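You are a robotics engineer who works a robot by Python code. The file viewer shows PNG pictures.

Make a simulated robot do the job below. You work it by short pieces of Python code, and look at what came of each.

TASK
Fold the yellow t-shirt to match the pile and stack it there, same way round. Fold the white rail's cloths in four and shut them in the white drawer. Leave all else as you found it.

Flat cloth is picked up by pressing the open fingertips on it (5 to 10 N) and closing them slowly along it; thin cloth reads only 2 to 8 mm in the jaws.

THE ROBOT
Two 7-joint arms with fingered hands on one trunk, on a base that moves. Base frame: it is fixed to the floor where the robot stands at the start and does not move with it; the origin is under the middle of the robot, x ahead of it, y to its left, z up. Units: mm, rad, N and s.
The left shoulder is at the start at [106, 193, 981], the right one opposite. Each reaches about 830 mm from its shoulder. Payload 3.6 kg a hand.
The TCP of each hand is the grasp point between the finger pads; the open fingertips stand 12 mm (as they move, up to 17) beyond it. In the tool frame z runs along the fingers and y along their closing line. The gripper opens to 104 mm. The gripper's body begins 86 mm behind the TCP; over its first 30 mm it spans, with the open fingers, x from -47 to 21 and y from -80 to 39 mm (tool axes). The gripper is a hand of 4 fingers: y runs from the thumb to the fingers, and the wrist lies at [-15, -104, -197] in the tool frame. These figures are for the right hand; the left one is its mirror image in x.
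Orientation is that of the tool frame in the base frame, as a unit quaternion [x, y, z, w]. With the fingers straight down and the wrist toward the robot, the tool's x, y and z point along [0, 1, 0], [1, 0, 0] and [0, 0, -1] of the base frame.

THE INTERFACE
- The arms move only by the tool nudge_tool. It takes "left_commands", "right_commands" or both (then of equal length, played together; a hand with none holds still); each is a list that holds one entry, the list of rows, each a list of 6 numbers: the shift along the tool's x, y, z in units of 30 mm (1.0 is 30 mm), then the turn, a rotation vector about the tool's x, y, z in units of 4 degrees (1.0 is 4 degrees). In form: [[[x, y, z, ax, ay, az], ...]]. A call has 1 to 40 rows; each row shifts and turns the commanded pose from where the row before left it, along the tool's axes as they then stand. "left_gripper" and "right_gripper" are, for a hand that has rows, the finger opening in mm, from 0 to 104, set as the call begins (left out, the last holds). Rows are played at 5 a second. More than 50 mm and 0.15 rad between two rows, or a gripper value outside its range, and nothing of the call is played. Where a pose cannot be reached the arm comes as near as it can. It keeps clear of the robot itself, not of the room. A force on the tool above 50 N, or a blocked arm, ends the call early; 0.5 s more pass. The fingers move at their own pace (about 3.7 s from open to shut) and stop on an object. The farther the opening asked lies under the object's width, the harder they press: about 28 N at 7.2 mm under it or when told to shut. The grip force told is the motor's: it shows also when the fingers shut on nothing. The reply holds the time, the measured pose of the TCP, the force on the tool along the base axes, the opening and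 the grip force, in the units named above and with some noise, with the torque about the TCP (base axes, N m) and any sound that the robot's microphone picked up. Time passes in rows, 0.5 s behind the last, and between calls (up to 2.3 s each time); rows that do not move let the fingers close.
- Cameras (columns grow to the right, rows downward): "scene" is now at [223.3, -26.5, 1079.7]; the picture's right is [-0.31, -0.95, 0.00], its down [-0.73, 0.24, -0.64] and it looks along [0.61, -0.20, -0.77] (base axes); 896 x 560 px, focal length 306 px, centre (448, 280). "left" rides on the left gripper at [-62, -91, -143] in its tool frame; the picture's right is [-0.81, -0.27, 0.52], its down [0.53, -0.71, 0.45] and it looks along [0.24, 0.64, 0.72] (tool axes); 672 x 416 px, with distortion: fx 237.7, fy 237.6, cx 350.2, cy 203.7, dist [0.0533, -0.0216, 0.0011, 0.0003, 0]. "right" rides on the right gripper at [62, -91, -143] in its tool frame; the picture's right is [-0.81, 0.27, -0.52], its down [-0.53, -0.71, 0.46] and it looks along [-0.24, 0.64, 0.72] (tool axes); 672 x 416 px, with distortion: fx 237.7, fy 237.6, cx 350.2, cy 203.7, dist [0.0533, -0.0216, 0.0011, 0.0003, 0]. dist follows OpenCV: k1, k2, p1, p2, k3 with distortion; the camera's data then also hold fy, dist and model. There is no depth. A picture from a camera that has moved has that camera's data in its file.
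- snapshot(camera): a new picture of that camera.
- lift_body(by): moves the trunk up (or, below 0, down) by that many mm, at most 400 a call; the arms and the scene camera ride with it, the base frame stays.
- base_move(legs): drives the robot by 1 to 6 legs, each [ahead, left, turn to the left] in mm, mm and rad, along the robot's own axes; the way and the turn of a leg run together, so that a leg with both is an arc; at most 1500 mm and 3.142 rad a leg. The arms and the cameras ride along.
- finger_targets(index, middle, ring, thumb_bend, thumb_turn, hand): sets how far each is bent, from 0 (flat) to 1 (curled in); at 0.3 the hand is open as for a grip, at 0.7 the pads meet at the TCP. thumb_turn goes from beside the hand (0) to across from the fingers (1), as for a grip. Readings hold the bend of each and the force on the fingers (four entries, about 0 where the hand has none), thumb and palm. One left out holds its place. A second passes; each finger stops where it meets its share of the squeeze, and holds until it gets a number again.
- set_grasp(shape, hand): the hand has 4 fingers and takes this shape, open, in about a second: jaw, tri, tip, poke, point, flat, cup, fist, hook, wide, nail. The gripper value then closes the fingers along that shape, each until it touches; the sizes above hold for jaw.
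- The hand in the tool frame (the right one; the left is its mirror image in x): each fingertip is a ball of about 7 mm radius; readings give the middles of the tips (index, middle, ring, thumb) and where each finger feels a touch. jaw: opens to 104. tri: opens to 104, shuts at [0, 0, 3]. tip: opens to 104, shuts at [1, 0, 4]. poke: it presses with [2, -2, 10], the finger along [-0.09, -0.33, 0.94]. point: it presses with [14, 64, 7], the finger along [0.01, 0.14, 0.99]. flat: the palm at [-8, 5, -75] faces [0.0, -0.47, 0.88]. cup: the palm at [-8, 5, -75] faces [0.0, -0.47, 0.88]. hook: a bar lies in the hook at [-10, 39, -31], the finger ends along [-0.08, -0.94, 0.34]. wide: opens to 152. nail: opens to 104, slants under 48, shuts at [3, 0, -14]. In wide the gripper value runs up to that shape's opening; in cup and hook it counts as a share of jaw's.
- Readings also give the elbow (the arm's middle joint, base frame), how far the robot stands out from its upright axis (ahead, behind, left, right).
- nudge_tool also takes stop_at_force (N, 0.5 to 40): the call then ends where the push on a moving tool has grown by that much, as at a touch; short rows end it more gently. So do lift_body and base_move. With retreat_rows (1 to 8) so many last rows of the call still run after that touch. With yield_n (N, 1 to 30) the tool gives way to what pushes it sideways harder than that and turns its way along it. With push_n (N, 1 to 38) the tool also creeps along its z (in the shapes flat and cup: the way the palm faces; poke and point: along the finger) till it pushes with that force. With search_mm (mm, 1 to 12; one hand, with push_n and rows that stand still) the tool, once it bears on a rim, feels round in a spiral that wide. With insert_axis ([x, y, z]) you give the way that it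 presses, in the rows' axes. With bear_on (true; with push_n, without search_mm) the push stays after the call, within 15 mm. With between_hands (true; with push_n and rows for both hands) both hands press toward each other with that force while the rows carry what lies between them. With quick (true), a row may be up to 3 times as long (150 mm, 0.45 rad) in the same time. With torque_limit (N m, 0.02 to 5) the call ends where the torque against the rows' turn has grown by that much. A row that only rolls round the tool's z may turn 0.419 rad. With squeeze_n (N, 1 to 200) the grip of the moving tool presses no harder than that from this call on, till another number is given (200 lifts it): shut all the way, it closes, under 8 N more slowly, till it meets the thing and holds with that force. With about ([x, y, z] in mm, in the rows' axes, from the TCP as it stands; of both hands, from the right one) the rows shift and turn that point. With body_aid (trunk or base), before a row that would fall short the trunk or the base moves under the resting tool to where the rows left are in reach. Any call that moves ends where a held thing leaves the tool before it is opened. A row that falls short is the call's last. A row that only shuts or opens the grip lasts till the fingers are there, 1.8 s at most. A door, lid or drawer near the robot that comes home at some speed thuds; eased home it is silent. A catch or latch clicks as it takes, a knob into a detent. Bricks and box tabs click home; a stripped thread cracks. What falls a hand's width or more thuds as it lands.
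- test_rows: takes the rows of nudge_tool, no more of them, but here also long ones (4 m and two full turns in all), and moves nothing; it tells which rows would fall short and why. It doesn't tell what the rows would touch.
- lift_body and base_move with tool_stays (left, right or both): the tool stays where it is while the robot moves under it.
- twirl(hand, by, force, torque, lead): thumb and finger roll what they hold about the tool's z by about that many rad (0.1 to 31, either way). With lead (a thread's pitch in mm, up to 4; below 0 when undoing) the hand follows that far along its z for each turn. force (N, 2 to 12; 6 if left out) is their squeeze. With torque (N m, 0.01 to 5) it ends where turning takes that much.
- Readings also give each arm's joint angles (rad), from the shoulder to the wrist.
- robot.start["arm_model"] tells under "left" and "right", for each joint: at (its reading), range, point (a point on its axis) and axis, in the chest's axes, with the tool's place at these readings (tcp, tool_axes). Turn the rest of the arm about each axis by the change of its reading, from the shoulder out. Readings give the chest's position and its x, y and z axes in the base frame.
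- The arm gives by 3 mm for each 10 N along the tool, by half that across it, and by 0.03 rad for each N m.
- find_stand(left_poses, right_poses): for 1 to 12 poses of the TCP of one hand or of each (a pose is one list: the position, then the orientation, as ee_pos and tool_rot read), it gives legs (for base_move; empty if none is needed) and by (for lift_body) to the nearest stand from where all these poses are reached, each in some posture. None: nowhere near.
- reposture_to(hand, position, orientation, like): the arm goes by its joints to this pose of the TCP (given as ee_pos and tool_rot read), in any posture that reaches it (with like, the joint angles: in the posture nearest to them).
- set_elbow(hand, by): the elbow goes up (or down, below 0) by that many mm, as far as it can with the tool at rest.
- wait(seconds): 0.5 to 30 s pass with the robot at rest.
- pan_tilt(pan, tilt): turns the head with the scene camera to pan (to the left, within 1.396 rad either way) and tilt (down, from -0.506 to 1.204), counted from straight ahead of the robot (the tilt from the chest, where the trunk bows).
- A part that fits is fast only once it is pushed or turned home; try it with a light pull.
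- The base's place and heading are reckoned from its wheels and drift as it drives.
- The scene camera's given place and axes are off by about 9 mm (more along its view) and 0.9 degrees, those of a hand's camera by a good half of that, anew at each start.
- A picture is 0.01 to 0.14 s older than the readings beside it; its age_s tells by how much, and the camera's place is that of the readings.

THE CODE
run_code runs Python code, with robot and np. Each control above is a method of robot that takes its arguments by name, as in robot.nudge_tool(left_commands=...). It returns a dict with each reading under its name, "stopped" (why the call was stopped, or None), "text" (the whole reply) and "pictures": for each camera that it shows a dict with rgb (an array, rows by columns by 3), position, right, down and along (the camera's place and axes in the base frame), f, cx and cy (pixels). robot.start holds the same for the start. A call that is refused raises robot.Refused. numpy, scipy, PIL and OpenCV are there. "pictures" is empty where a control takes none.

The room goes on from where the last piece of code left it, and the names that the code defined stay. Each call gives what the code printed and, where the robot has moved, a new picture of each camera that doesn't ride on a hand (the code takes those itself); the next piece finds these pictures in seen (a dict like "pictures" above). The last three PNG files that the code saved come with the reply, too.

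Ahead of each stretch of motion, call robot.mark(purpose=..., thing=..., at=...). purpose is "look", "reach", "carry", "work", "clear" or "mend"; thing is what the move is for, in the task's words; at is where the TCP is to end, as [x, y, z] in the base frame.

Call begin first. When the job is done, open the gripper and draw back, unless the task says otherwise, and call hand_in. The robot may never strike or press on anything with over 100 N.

Request:
begin()

```text
The code runs in /workdir/runs/start0.
time: 0.0
left_ee_pos: [573.8, 94.8, 892.4]
left_tool_rot: [0.708, 0.706, -0.002, 0.001]
left_contact_force: [0.0, 0.0, 0.0]
left_wrist_torque: [0.0, 0.0, 0.0]
left_opening: 103.7
left_grasp_force: 0.1
left_shape: jaw
left_bend: [0.3, 0.3, 0.3, 0.3, 0.97]
left_finger forces: [0.0, 0.0, 0.0, 0.1, 0.0, 0.0]
left_fingertips: [[-6.1, 57.5, 3.0], [10.9, 58.8, 3.4], [27.8, 60.4, 0.4], [0.0, -59.6, 1.8]]
left_joint angles: [2.229, 0.656, -1.183, 1.937, 1.073, -1.695, 1.145]
left_elbow: [370.0, 362.0, 987.0]
right_ee_pos: [452.7, -289.5, 919.2]
right_tool_rot: [0.707, 0.708, 0.003, -0.003]
right_contact_force: [0.0, 0.0, 0.0]
right_wrist_torque: [0.0, 0.0, 0.0]
right_opening: 103.7
right_grasp_force: 0.2
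right_shape: jaw
right_bend: [0.3, 0.3, 0.3, 0.3, 0.97]
right_finger forces: [0.0, 0.0, 0.0, 0.1, 0.0, 0.1]
right_fingertips: [[6.8, 58.1, 3.1], [-10.7, 58.9, 4.1], [-28.9, 59.1, 0.4], [-0.2, -59.5, 1.9]]
right_joint angles: [0.834, 1.981, 0.162, 2.297, 1.623, -1.059, 0.85]
right_elbow: [114.0, -477.0, 1113.0]
trunk travel left (down, up): [-210.0, 327.0]
robot x, y, heading: [-2.4, -0.3, -0.0]
stands out: [650.0, 300.0, 430.0, 550.0]
chest position: [90.3, -0.0, 993.8]
chest axes: [[0.778, 0.0, -0.6282], [0.0, 1.0, 0.0], [0.6282, 0.0, 0.778]]
head pan, tilt: [-0.316, 0.873]
at 0 s; pictures: scene
```

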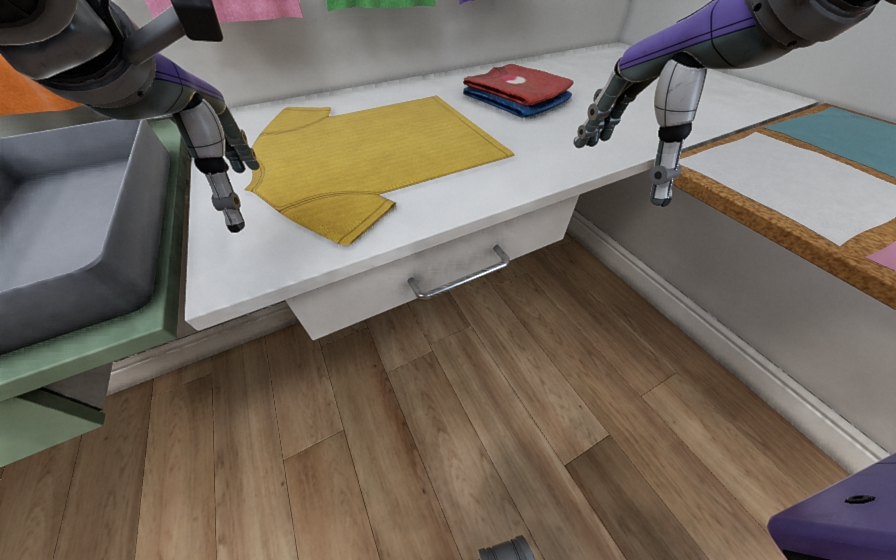

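```python
import numpy as np, cv2, json
from PIL import Image
for k,v in robot.start.items():
    if k not in ('pictures','text'): print(k, v)
P={}
for c in ['scene','left','right']:
    r=robot.snapshot(camera=c)
    p=r['pictures'][c]
    P[c]=p
    print(c,{k:v for k,v in p.items() if k!='rgb'})
    im=Image.fromarray(p['rgb'])
    im=im.resize((im.width*2,im.height*2),Image.LANCZOS)
    im.save(f'{c}.png')
print(dir(robot))
```

```text
stopped None
time 0.0
left_ee_pos [573.8, 94.8, 892.4]
left_tool_rot [0.708, 0.706, -0.002, 0.001]
left_contact_force [0.0, 0.0, 0.0]
left_wrist_torque [0.0, 0.0, 0.0]
left_opening 103.7
left_grasp_force 0.1
left_shape jaw
left_bend [0.3, 0.3, 0.3, 0.3, 0.97]
left_finger forces [0.0, 0.0, 0.0, 0.1, 0.0, 0.0]
left_fingertips [[-6.1, 57.5, 3.0], [10.9, 58.8, 3.4], [27.8, 60.4, 0.4], [0.0, -59.6, 1.8]]
left_joint angles [2.229, 0.656, -1.183, 1.937, 1.073, -1.695, 1.145]
left_elbow [370.0, 362.0, 987.0]
right_ee_pos [452.7, -289.5, 919.2]
right_tool_rot [0.707, 0.708, 0.003, -0.003]
right_contact_force [0.0, 0.0, 0.0]
right_wrist_torque [0.0, 0.0, 0.0]
right_opening 103.7
right_grasp_force 0.2
right_shape jaw
right_bend [0.3, 0.3, 0.3, 0.3, 0.97]
right_finger forces [0.0, 0.0, 0.0, 0.1, 0.0, 0.1]
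right_fingertips [[6.8, 58.1, 3.1], [-10.7, 58.9, 4.1], [-28.9, 59.1, 0.4], [-0.2, -59.5, 1.9]]
right_joint angles [0.834, 1.981, 0.162, 2.297, 1.623, -1.059, 0.85]
right_elbow [114.0, -477.0, 1113.0]
trunk travel left (down, up) [-210.0, 327.0]
robot x, y, heading [-2.4, -0.3, -0.0]
stands out [650.0, 300.0, 430.0, 550.0]
chest position [90.3, -0.0, 993.8]
chest axes [[0.778, 0.0, -0.6282], [0.0, 1.0, 0.0], [0.6282, 0.0, 0.778]]
head pan, tilt [-0.316, 0.873]
arm_model {'left': {'at': [2.22826, 0.65659, -1.18368, 1.93644, 1.07268, -1.69471, 1.14581], 'range': [[-1.15192, 2.96706], [-0.40143, 2.56563], [-2.56563, 2.56563], [0.03491, 2.51327], [-2.86234, 2.86234], [-2.00713, 2.00713], [-3.00197, 3.00197]], 'point': [[20.0, 124.6, 0.0], [20.0, 192.6, 0.0], [78.7, 249.7, 45.3], [221.9, 361.7, 169.8], [239.2, 287.4, 229.2], [235.0, 110.5, 313.1], [288.3, 110.4, 299.6]], 'axis': [[0.0, -1.0, 0.0], [-0.6112, 0.0, 0.7915], [-0.6269, -0.6105, -0.4841], [0.7483, -0.299, -0.5921], [0.0218, 0.9032, -0.4286], [-0.2249, -0.4133, -0.8824], [-0.9694, 0.0031, 0.2456]], 'slides': [False, False, False, False, False, False, False], 'tcp': [439.9, 94.8, 224.8], 'tool_axes': [[0.0027, 1.0, -0.0017], [0.7795, -0.0011, 0.6263], [0.6263, -0.003, -0.7795]]}, 'right': {'at': [0.83497, 1.9813, 0.16144, 2.29703, 1.62351, -1.05959, 0.85067], 'range': [[-1.15192, 2.96706], [-0.40143, 2.56563], [-2.56563, 2.56563], [0.03491, 2.51327], [-2.86234, 2.86234], [-2.00713, 2.00713], [-3.00197, 3.00197]], 'point': [[20.0, -124.6, 0.0], [20.0, -192.6, 0.0], [-7.7, -278.4, 25.1], [-56.2, -476.8, 107.8], [4.3, -435.0, 170.6], [123.8, -306.4, 257.3], [177.2, -306.0, 244.0]], 'axis': [[0.0, -1.0, 0.0], [-0.6713, 0.0, -0.7412], [-0.2958, -0.9169, 0.2679], [-0.7787, 0.3939, 0.4883], [0.6101, 0.6568, 0.4431], [0.187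, -0.6628, 0.725], [0.97, 0.0078, -0.2431]], 'slides': [False, False, False, False, False, False, False], 'tcp': [328.9, -289.5, 169.6], 'tool_axes': [[-0.0064, 1.0, 0.0063], [0.7779, 0.001, 0.6284], [0.6284, 0.009, -0.7779]]}}
scene {'position': array([ 223.3,  -26.5, 1079.7]), 'right': array([-0.3108, -0.9505,  0.    ]), 'down': array([-0.7276,  0.2379, -0.6434]), 'along': array([ 0.6116, -0.2   , -0.7655]), 'f': 305.5, 'cx': 448.0, 'cy': 280.0, 'age_s': 0.027}
left {'position': array([ 483.4,   32.9, 1036.4]), 'right': array([-0.278 , -0.8119, -0.5133]), 'down': array([-0.7142,  0.532 , -0.4548]), 'along': array([ 0.6424,  0.2401, -0.7278]), 'f': 237.7, 'cx': 350.2, 'cy': 203.7, 'fy': 237.6, 'dist': array([ 0.0533, -0.0216,  0.0011,  0.0003,  0.    ]), 'model': 'radial', 'age_s': 0.023}
right {'position': array([ 361.8, -228.5, 1063.4]), 'right': array([ 0.2762, -0.8146,  0.51  ]), 'down': array([-0.7133, -0.5294, -0.4593]), 'along': array([ 0.6441, -0.2369, -0.7273]), 'f': 237.7, 'cx': 350.2, 'cy': 203.7, 'fy': 237.6, 'dist': array([ 0.0533, -0.0216,  0.0011,  0.0003,  0.    ]), 'model': 'radial', 'age_s': 0.042}
['Refused', '__class__', '__copy__', '__deepcopy__', '__delattr__', '__dict__', '__dir__', '__doc__', '__eq__', '__firstlineno__', '__format__', '__ge__', '__getattr__', '__getattribute__', '__getstate__', '__gt__', '__hash__', '__init__', '__init_subclass__', '__le__', '__lt__', '__module__', '__ne__', '__new__', '__reduce__', '__reduce_ex__', '__repr__', '__setattr__', '__sizeof__', '__static_attributes__', '__str__', '__subclasshook__', '__weakref__', '_answer', '_n', 'start']
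at 0 s; pictures: scene.png, left.png, right.png
```

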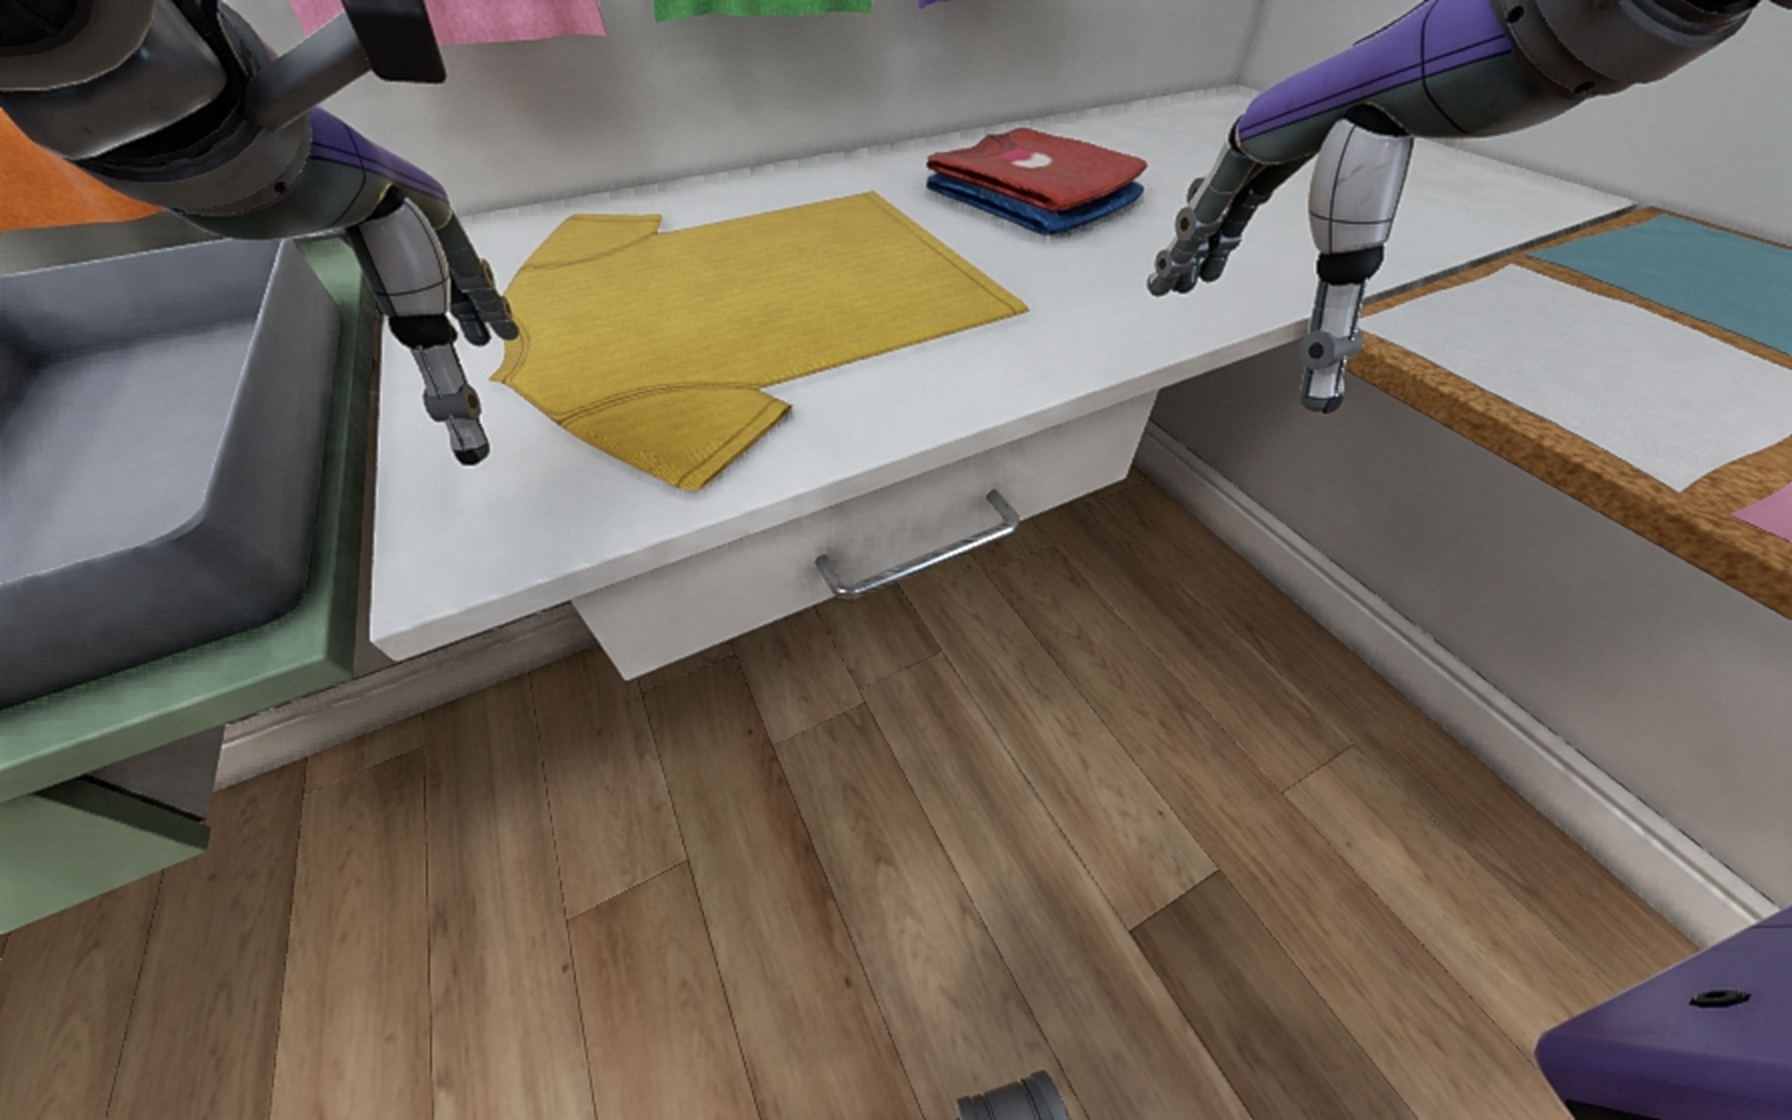

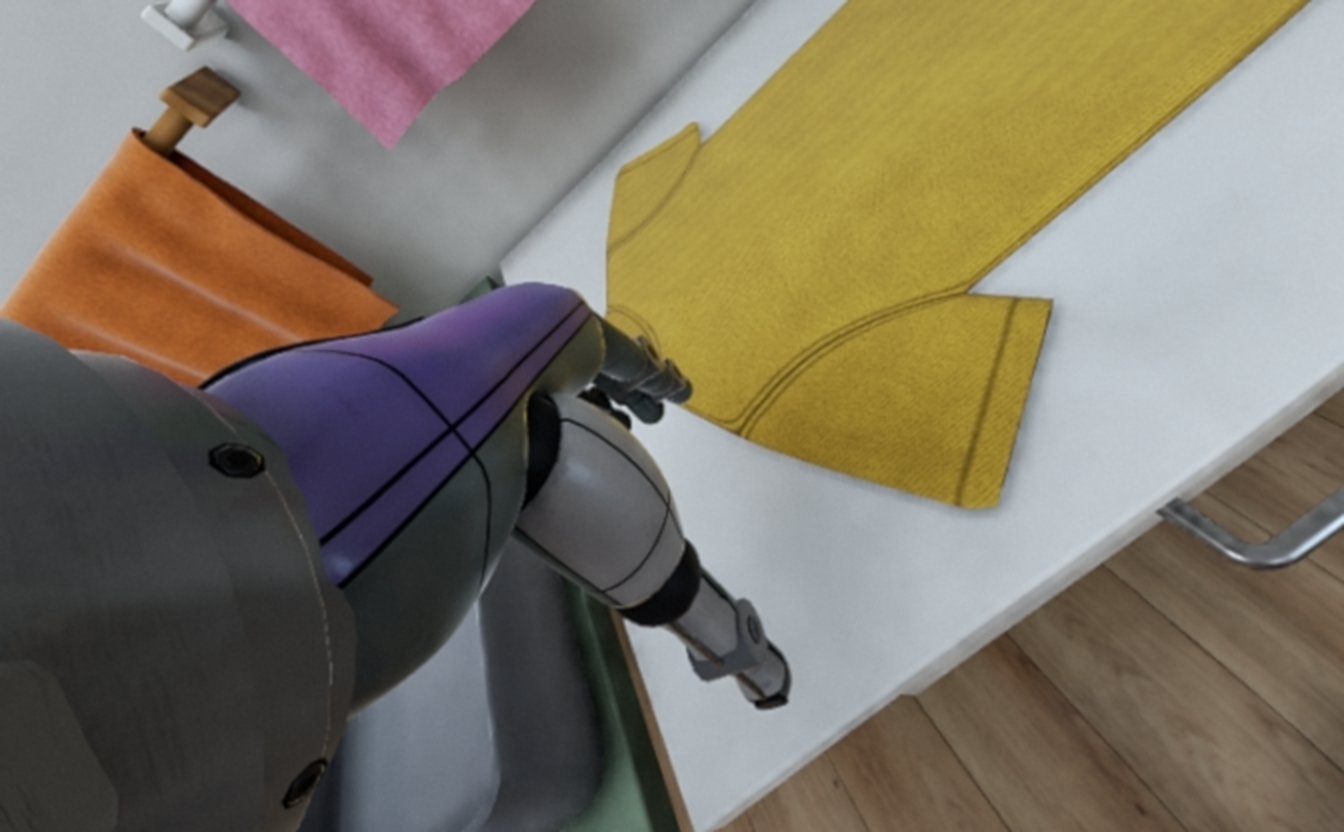

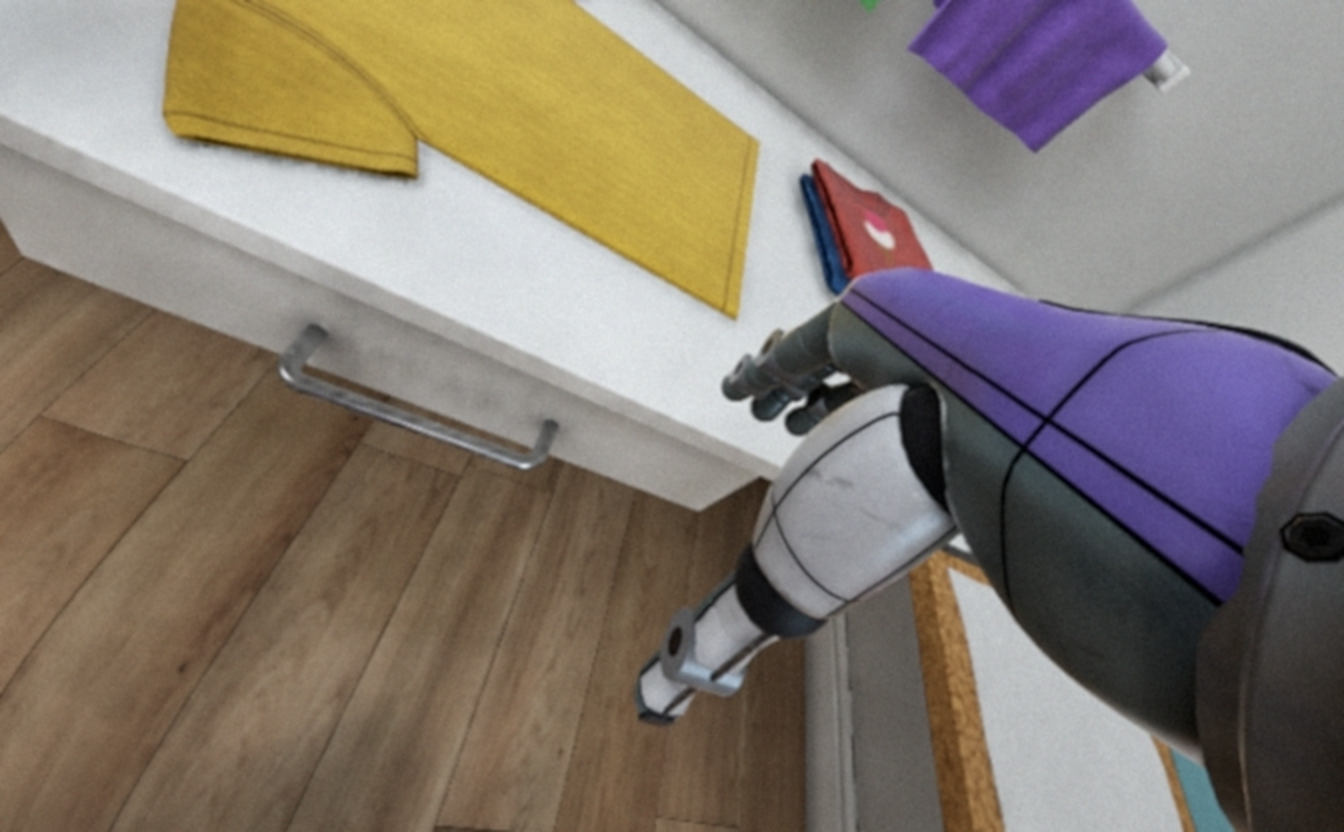

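```python
robot.mark(purpose="look", thing="white rail's cloths", at=[573.8,94.8,892.4])
r=robot.pan_tilt(pan=-0.25, tilt=0.30)
print(r['text'])
def snap(c,name=None,scale=2):
    p=robot.snapshot(camera=c)['pictures'][c]
    if name:
        im=Image.fromarray(p['rgb']); im=im.resize((int(im.width*scale),int(im.height*scale)),Image.LANCZOS); im.save(name+'.png')
    return p
S1=snap('scene','s1')
print({k:v for k,v in S1.items() if k!='rgb'})
```

```text
time: 1.4
left_ee_pos: [573.8, 94.8, 892.4]
left_tool_rot: [0.708, 0.706, -0.002, 0.001]
left_contact_force: [0.0, 0.1, -0.1]
left_wrist_torque: [-0.02, -0.01, -0.01]
left_opening: 103.7
left_grasp_force: 0.0
left_shape: jaw
left_bend: [0.3, 0.3, 0.3, 0.3, 0.97]
left_finger forces: [0.1, 0.0, 0.0, 0.1, 0.1, 0.0]
left_fingertips: [[-6.1, 57.5, 3.0], [10.9, 58.8, 3.4], [27.8, 60.4, 0.4], [0.0, -59.6, 1.8]]
left_joint angles: [2.229, 0.656, -1.183, 1.937, 1.073, -1.695, 1.145]
left_elbow: [370.0, 362.0, 987.0]
right_ee_pos: [452.7, -289.5, 919.2]
right_tool_rot: [0.707, 0.708, 0.003, -0.003]
right_contact_force: [0.0, 0.0, 0.1]
right_wrist_torque: [0.0, 0.0, 0.0]
right_opening: 103.7
right_grasp_force: 0.0
right_shape: jaw
right_bend: [0.3, 0.3, 0.3, 0.3, 0.97]
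right_finger forces: [0.0, 0.0, 0.0, 0.1, 0.0, 0.1]
right_fingertips: [[6.8, 58.1, 3.1], [-10.7, 58.9, 4.1], [-28.9, 59.1, 0.4], [-0.2, -59.5, 1.9]]
right_joint angles: [0.834, 1.981, 0.162, 2.297, 1.623, -1.059, 0.85]
right_elbow: [114.0, -477.0, 1113.0]
trunk travel left (down, up): [-210.0, 327.0]
robot x, y, heading: [-2.4, -0.3, -0.0]
stands out: [650.0, 300.0, 430.0, 550.0]
chest position: [90.3, -0.0, 993.8]
chest axes: [[0.778, 0.0, -0.6282], [0.0, 1.0, 0.0], [0.6282, 0.0, 0.778]]
head pan, tilt: [-0.25, 0.3]
{'position': array([ 244.6,  -26. , 1135.7]), 'right': array([-0.2464, -0.9692,  0.    ]), 'down': array([-0.2873,  0.0731, -0.955 ]), 'along': array([ 0.9256, -0.2354, -0.2964]), 'f': 305.5, 'cx': 448.0, 'cy': 280.0, 'age_s': 0.043}
at 1 s; pictures: scene, s1.png
```

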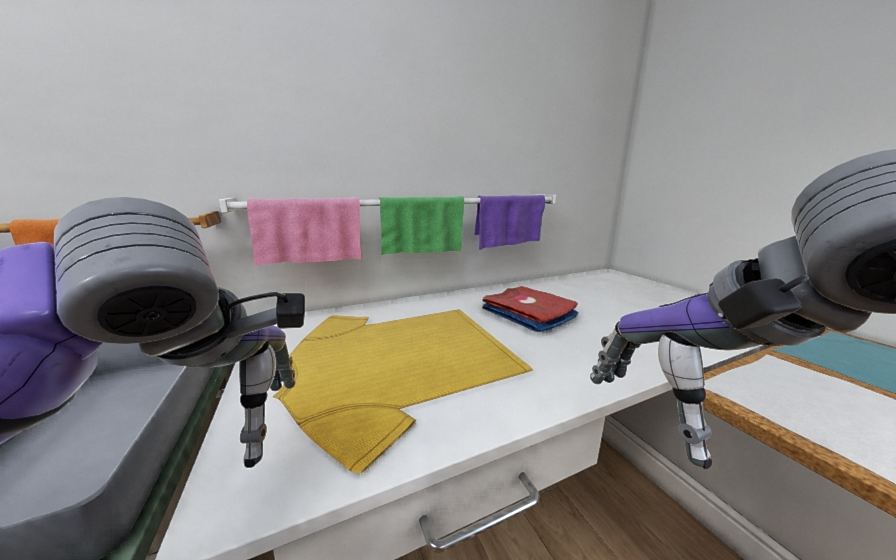

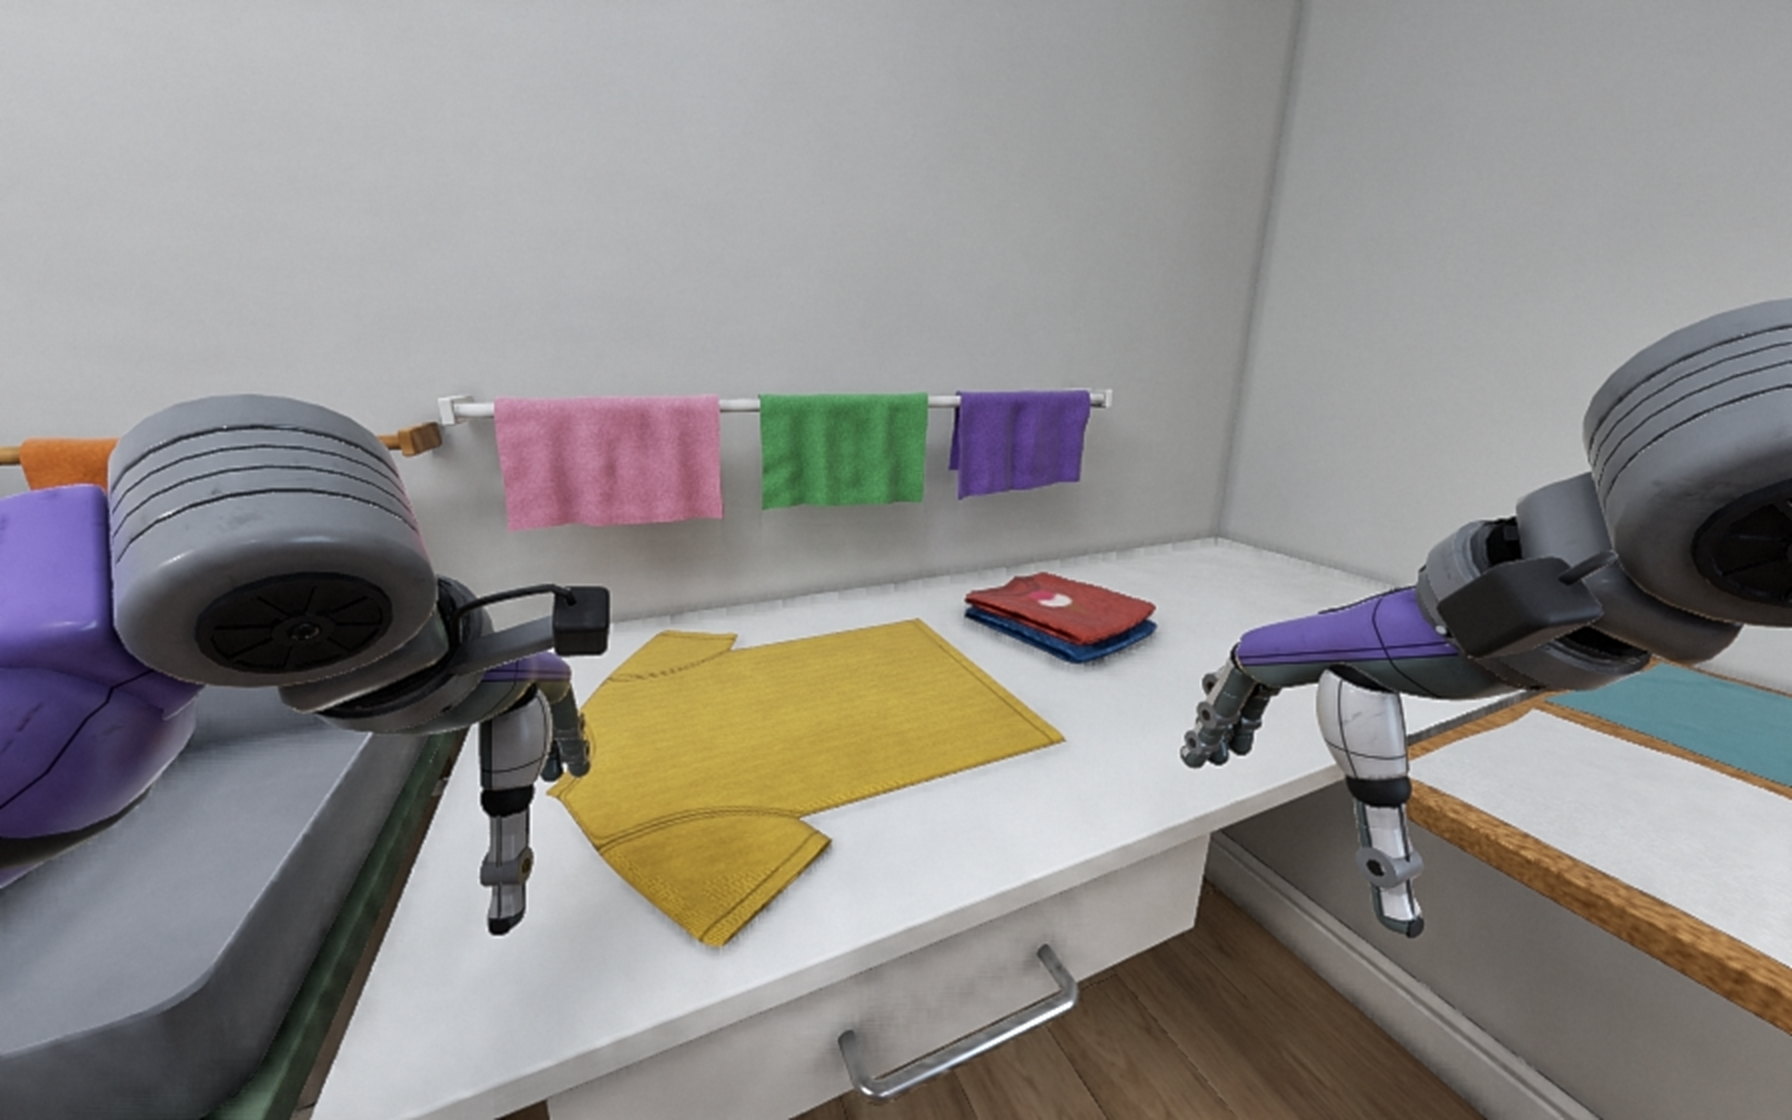

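```python
def ray(p,u,v):
    if 'dist' in p and p.get('dist') is not None:
        K=np.array([[p['f'],0,p['cx']],[0,p.get('fy',p['f']),p['cy']],[0,0,1.]])
        xy=cv2.undistortPoints(np.array([[[u,v]]],float),K,np.array(p['dist'],float))[0,0]
    else: xy=np.array([(u-p['cx'])/p['f'],(v-p['cy'])/p['f']])
    d=np.array(p['along'])+xy[0]*np.array(p['right'])+xy[1]*np.array(p['down'])
    return np.array(p['position'],float), d/np.linalg.norm(d)
def proj(p,X):
    X=np.atleast_2d(np.array(X,float))-np.array(p['position'])
    c=np.stack([X@np.array(p['right']),X@np.array(p['down']),X@np.array(p['along'])],1)
    x=c[:,0]/c[:,2];y=c[:,1]/c[:,2]
    if 'dist' in p and p.get('dist') is not None:
        k1,k2,p1,p2,k3=p['dist'];r2=x*x+y*y
        f=1+k1*r2+k2*r2*r2+k3*r2**3
        x,y=x*f+2*p1*x*y+p2*(r2+2*x*x),y*f+p1*(r2+2*y*y)+2*p2*x*y
    return np.stack([p['cx']+p['f']*x,p['cy']+p.get('fy',p['f'])*y],1)
def tri(*obs):
    A=np.zeros((3,3));b=np.zeros(3);R=[]
    for p,u,v in obs:
        o,d=ray(p,u,v);M=np.eye(3)-np.outer(d,d);A+=M;b+=M@o;R.append((o,M))
    X=np.linalg.solve(A,b)
    return X.round(1),[round(float(np.linalg.norm(M@(X-o))),1) for o,M in R]
def onz(p,u,v,z):
    o,d=ray(p,u,v);return (o+d*(z-o[2])/d[2]).round(1)
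def onx(p,u,v,x):
    o,d=ray(p,u,v);return (o+d*(x-o[0])/d[0]).round(1)
S0=P['scene'];L0=P['left'];R0=P['right']
h=lambda p,u,v:(p,u/2-.25,v/2-.25)
print('near sleeve top corner',tri(h(S0,692,491),h(S1,716,948),h(L0,996,507),h(R0,168,130)))
print('near sleeve low corner',tri(h(S0,792,406),h(S1,831,843),h(L0,1053,299),h(R0,417,177)))
print('near armpit',tri(h(S0,762,388),h(S1,800,818),h(L0,968,292),h(R0,418,140)))
print('near hem',tri(h(S0,1028,310),h(S1,1065,740),h(R0,738,318)))
print('far hem',tri(h(S0,873,191),h(S1,918,619),h(R0,759,141)))
print('far sleeve low',tri(h(S0,661,214),h(S1,737,634),h(L0,697,122)))
print('far sleeve top',tri(h(S0,572,214),h(S1,664,630),h(L0,620,168)))
print('handle L base',tri(h(S0,823,561),h(S1,846,1038),h(R0,316,332)))
print('handle R base',tri(h(S0,993,495),h(S1,1044,951),h(R0,551,427)))
print('handle L bend',tri(h(S0,845,594),h(S1,873,1093),h(R0,287,374),h(L0,1258,560)))
print('handle R bend',tri(h(S0,1014,521),h(S1,1073,996),h(R0,528,463)))
print('drawer BR',tri(h(S0,1127,478),h(S1,1194,927),h(R0,699,511)))
print('drawer BL',tri(h(S0,627,681),h(R0,20,255)))
print('pink BL',tri(h(S1,509,530),h(L0,391,149)))
print('rail L',tri(h(S1,447,410),h(L0,168,28)))
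print('purple BL',tri(h(S1,959,499),h(R0,909,48),h(S0,919,8)))
print('purple BR',tri(h(S1,1080,481),h(R0,1035,151)))
print('rail R',tri(h(S1,1108,398),h(R0,1175,76)))
print('table corner FL',tri(h(S0,371,640),h(L0,697,830)))
print('table back R',tri(h(S0,1240,85),h(S1,1218,537)))
def crop(p,box,name,s=6):
    im=Image.fromarray(p['rgb']).crop(box);im=im.resize((im.width*s,im.height*s),Image.BICUBIC);im.save(name+'.png')
crop(S0,(445,50,595,130),'c1',9)
crop(S1,(465,270,595,345),'c2',9)
crop(R0,(380,60,490,160),'c3',9)
```

```text
near sleeve top corner (array([547.5,   8.3, 804.3]), [4.7, 2.7, 5.9, 4.2])
near sleeve low corner (array([621.6, -72.5, 801.7]), [4.0, 4.5, 4.6, 5.0])
near armpit (array([653. , -52.7, 801.1]), [4.4, 3.5, 2.7, 5.0])
near hem (array([ 718.6, -319.6,  787.4]), [2.4, 4.3, 6.6])
far hem (array([1013.4, -253.6,  804.7]), [4.5, 4.1, 8.3])
far sleeve low (array([1059.4,   -3.8,  787.9]), [0.9, 2.7, 3.6])
far sleeve top (array([1135.7,  102.7,  773.4]), [1.5, 3.3, 4.2])
handle L base (array([539. , -66.5, 710. ]), [2.5, 0.4, 2.3])
handle R base (array([ 572.6, -229.8,  700.6]), [1.3, 0.9, 1.0])
handle L bend (array([504.1, -77.7, 710.5]), [4.4, 1.6, 2.9, 6.1])
handle R bend (array([ 531.1, -230.2,  707.3]), [1.0, 1.5, 1.3])
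drawer BR (array([ 608.6, -407.1,  639.5]), [2.5, 2.3, 3.0])
drawer BL (array([505.8,  98. , 667.7]), [2.9, 2.9])
pink BL (array([953.3, 217.6, 974.5]), [0.8, 0.8])
rail L (array([ 958.4,  255.2, 1097.5]), [2.6, 2.6])
purple BL (array([1081.9, -334.6,  959.3]), [4.0, 9.0, 5.0])
purple BR (array([1082. , -533.1,  977.9]), [4.9, 4.9])
rail R (array([1087.7, -571.8, 1100.1]), [4.2, 4.2])
table corner FL (array([489.5, 191.3, 790.4]), [2.5, 2.5])
table back R (array([ 1304.3, -1013. ,   794.5]), [3.3, 3.3])
at 1 s; pictures: c1.png, c2.png, c3.png
```

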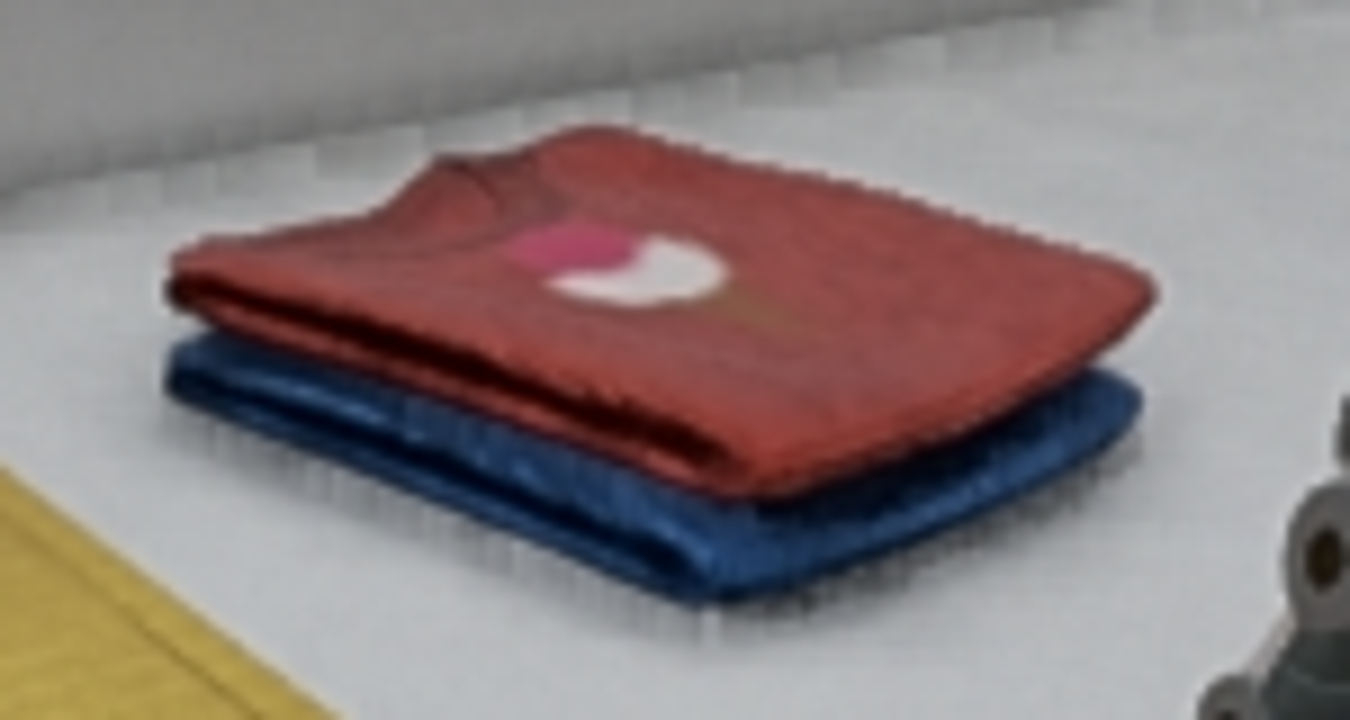

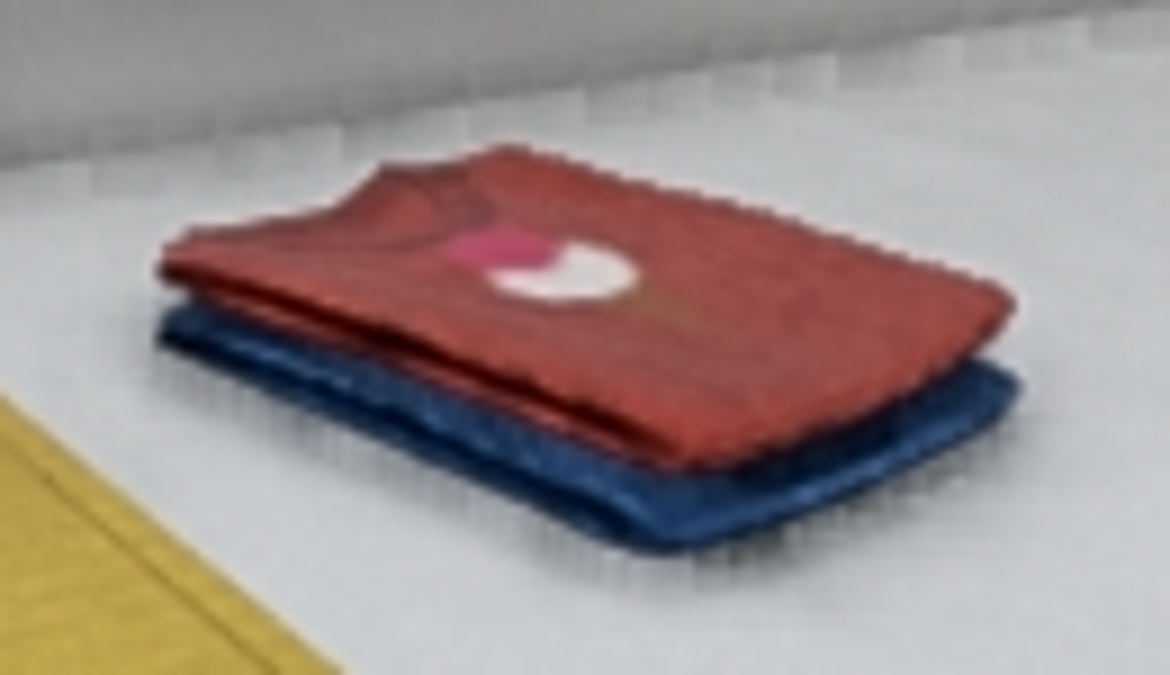

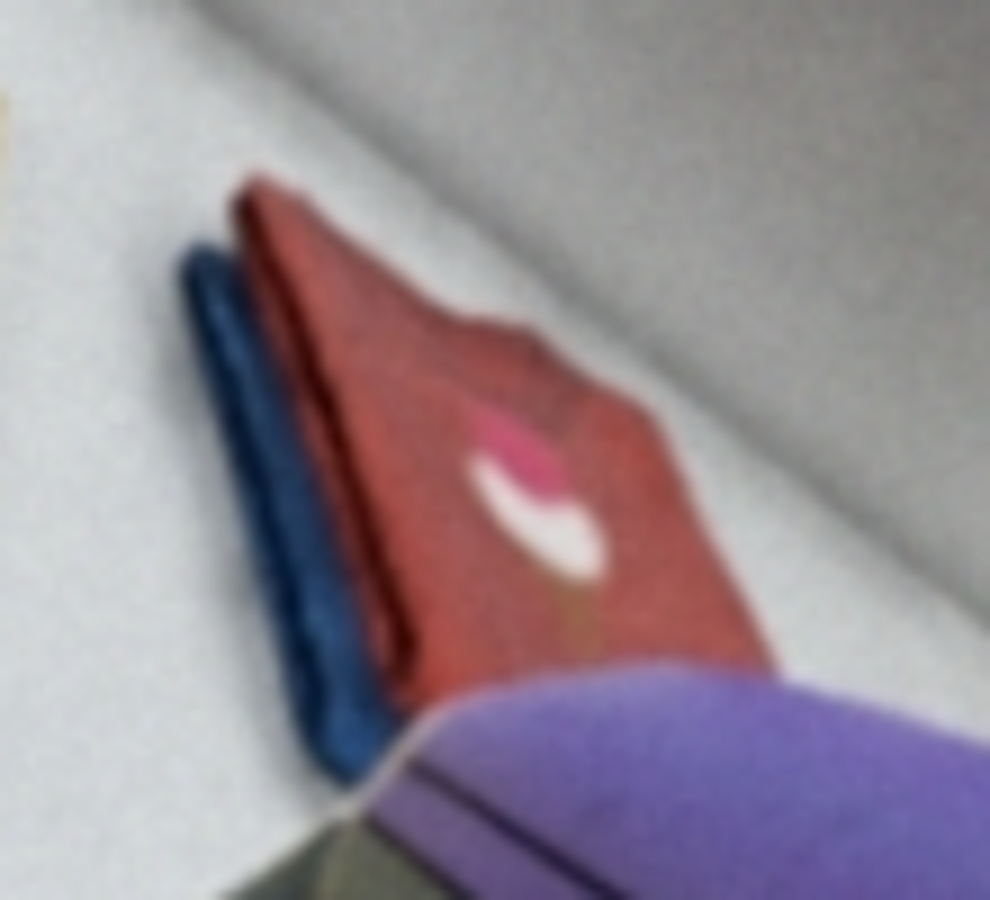

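```python
def ortho(p,z,xr=(400,1400),yr=(-1100,350),s=1.0,name=None,grid=100,T=None):
    xs=np.arange(xr[1],xr[0],-1/s);ys=np.arange(yr[1],yr[0],-1/s)
    Xg,Yg=np.meshgrid(xs,ys,indexing='ij')
    pts=np.stack([Xg.ravel(),Yg.ravel(),np.full(Xg.size,z)],1)
    if T is not None: pts=T(pts)
    uv=proj(p,pts).astype(np.float32)
    dep=(pts-np.array(p['position']))@np.array(p['along'])
    uv[dep<20]=-10
    rr=np.linalg.norm(pts-np.array(p['position']),axis=1)
    uv[dep/rr<0.42]=-10
    im=cv2.remap(p['rgb'],uv[:,0].reshape(Xg.shape),uv[:,1].reshape(Xg.shape),cv2.INTER_CUBIC)
    im=np.ascontiguousarray(im)
    if grid:
        ov=im.copy()
        for x in range(int(np.ceil(xr[0]/grid))*grid,xr[1],grid):
            r=int((xr[1]-x)*s);cv2.line(ov,(0,r),(im.shape[1],r),(0,0,0),1)
        for y in range(int(np.ceil(yr[0]/grid))*grid,yr[1],grid):
            c=int((yr[1]-y)*s);cv2.line(ov,(c,0),(c,im.shape[0]),(0,0,0),1)
        im=cv2.addWeighted(ov,0.3,im,0.7,0)
        for x in range(int(np.ceil(xr[0]/grid))*grid,xr[1],grid):
            r=int((xr[1]-x)*s);cv2.putText(im,str(x),(2,r-2),0,0.45,(255,0,0),1)
        for y in range(int(np.ceil(yr[0]/grid))*grid,yr[1],grid):
            c=int((yr[1]-y)*s);cv2.putText(im,str(y),(c+2,12),0,0.45,(255,0,0),1)
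    if name: Image.fromarray(im).save(name+'.png')
    return im
ortho(S0,795,name='o0');ortho(S1,795,name='o1');ortho(R0,795,name='o2');
```

```text
at 1 s; pictures: o0.png, o1.png, o2.png
```

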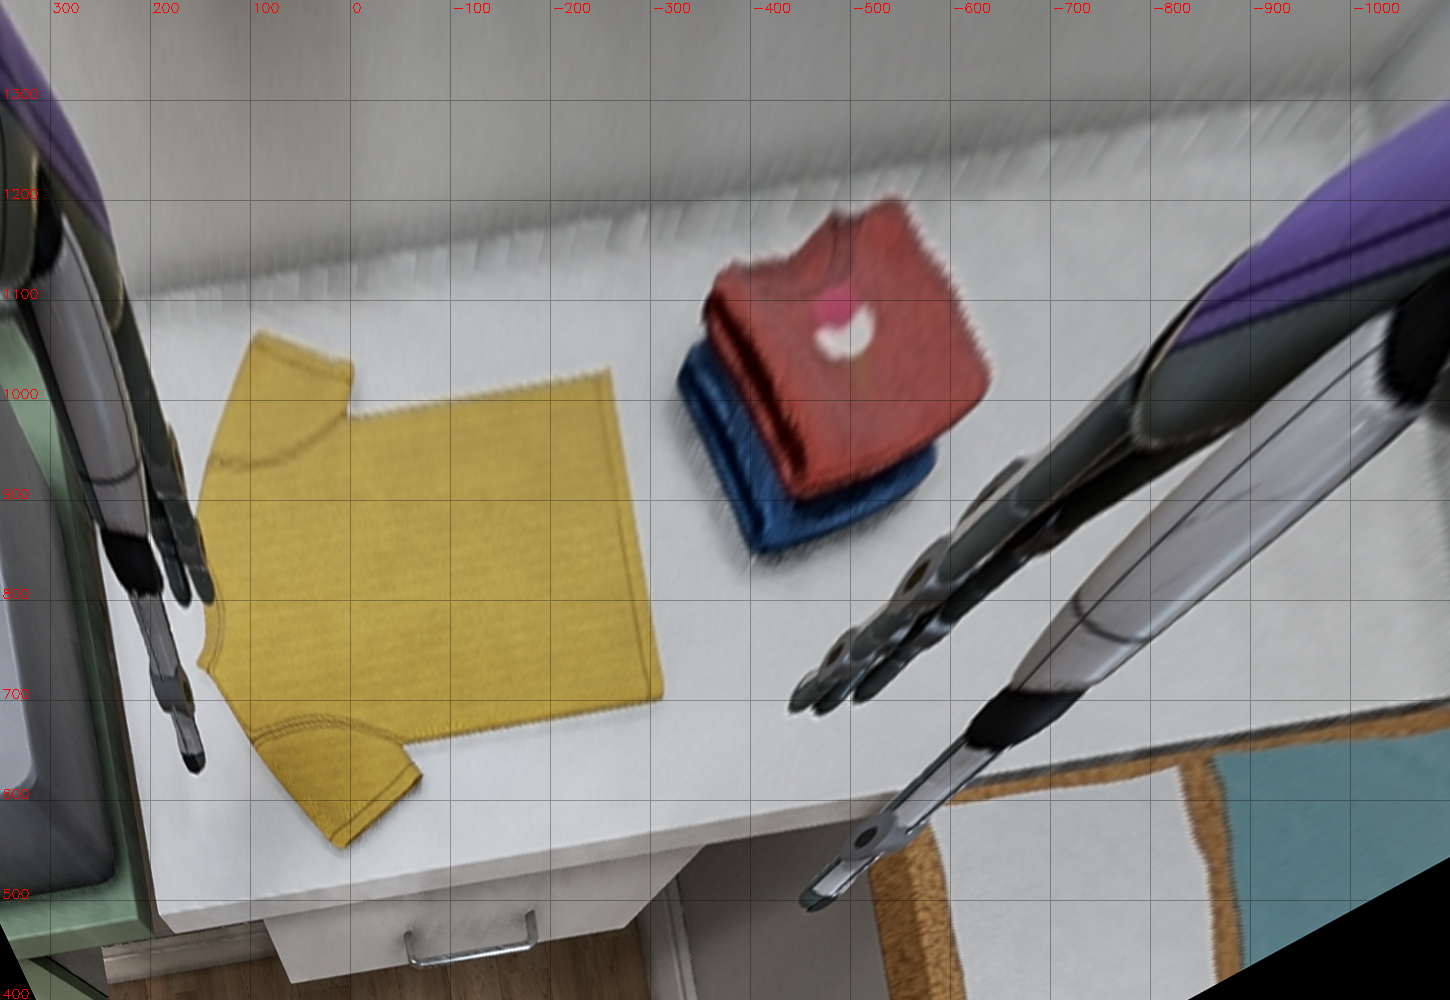

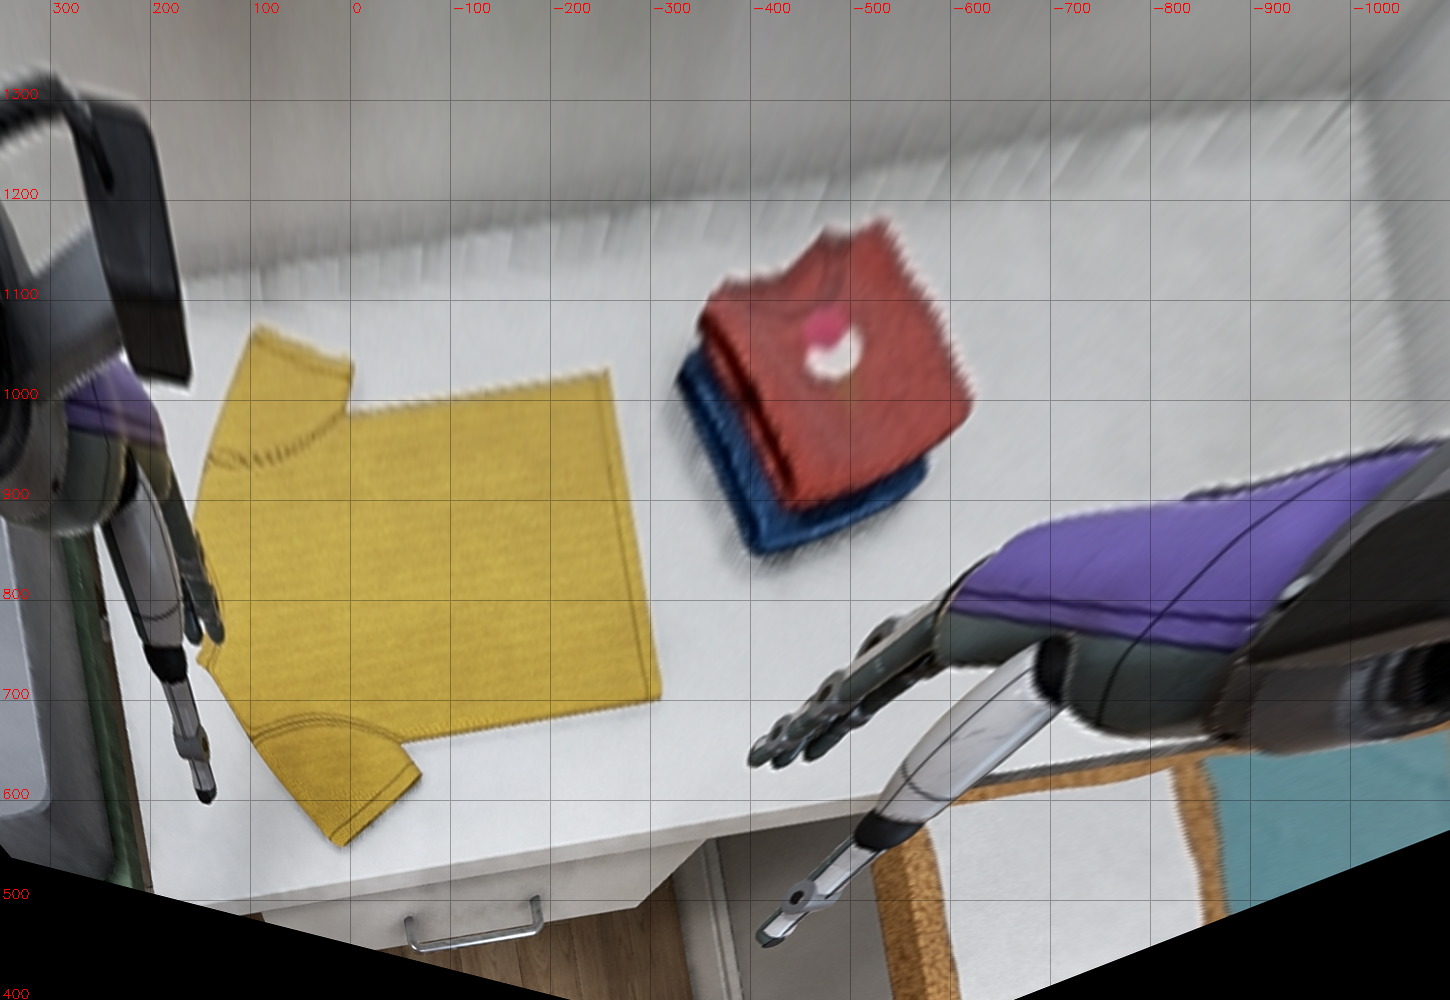

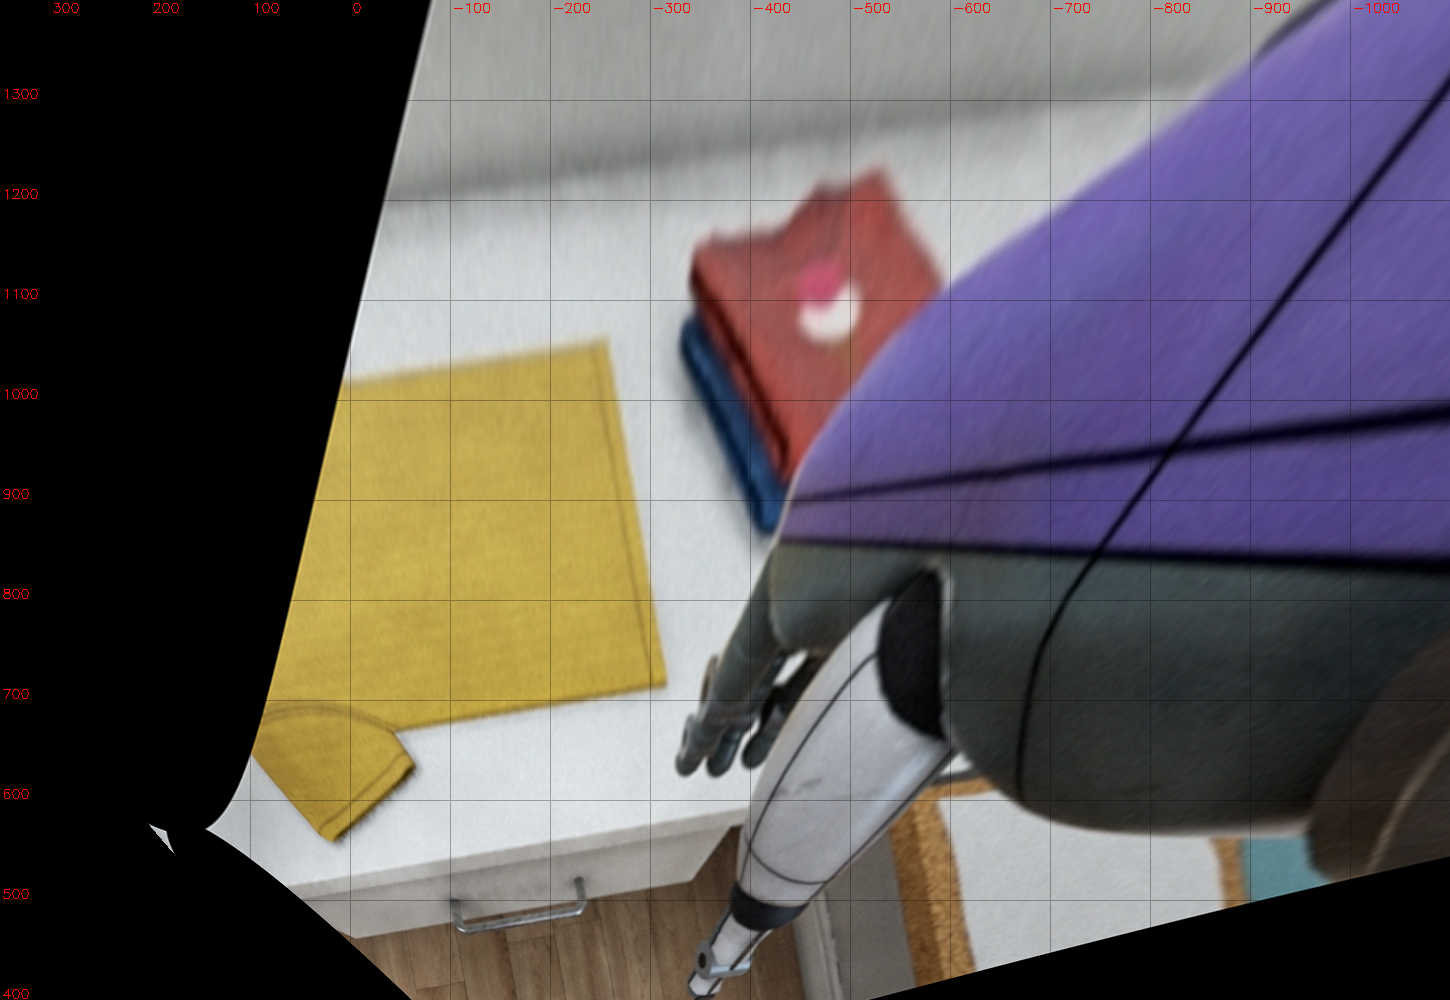

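```python
robot.mark(purpose="look", thing="table edge and yellow t-shirt", at=[573.8,94.8,892.4])
r=robot.pan_tilt(pan=0.0, tilt=1.15)
S2=snap('scene','s2')
print({k:v for k,v in S2.items() if k!='rgb'})
```

```text
{'position': array([ 207. ,   -0. , 1058.6]), 'right': array([ 1.e-04, -1.e+00,  0.e+00]), 'down': array([-9.134e-01, -1.000e-04, -4.070e-01]), 'along': array([ 0.407 ,  0.    , -0.9134]), 'f': 305.5, 'cx': 448.0, 'cy': 280.0, 'age_s': 0.05}
at 3 s; pictures: scene, s2.png
```

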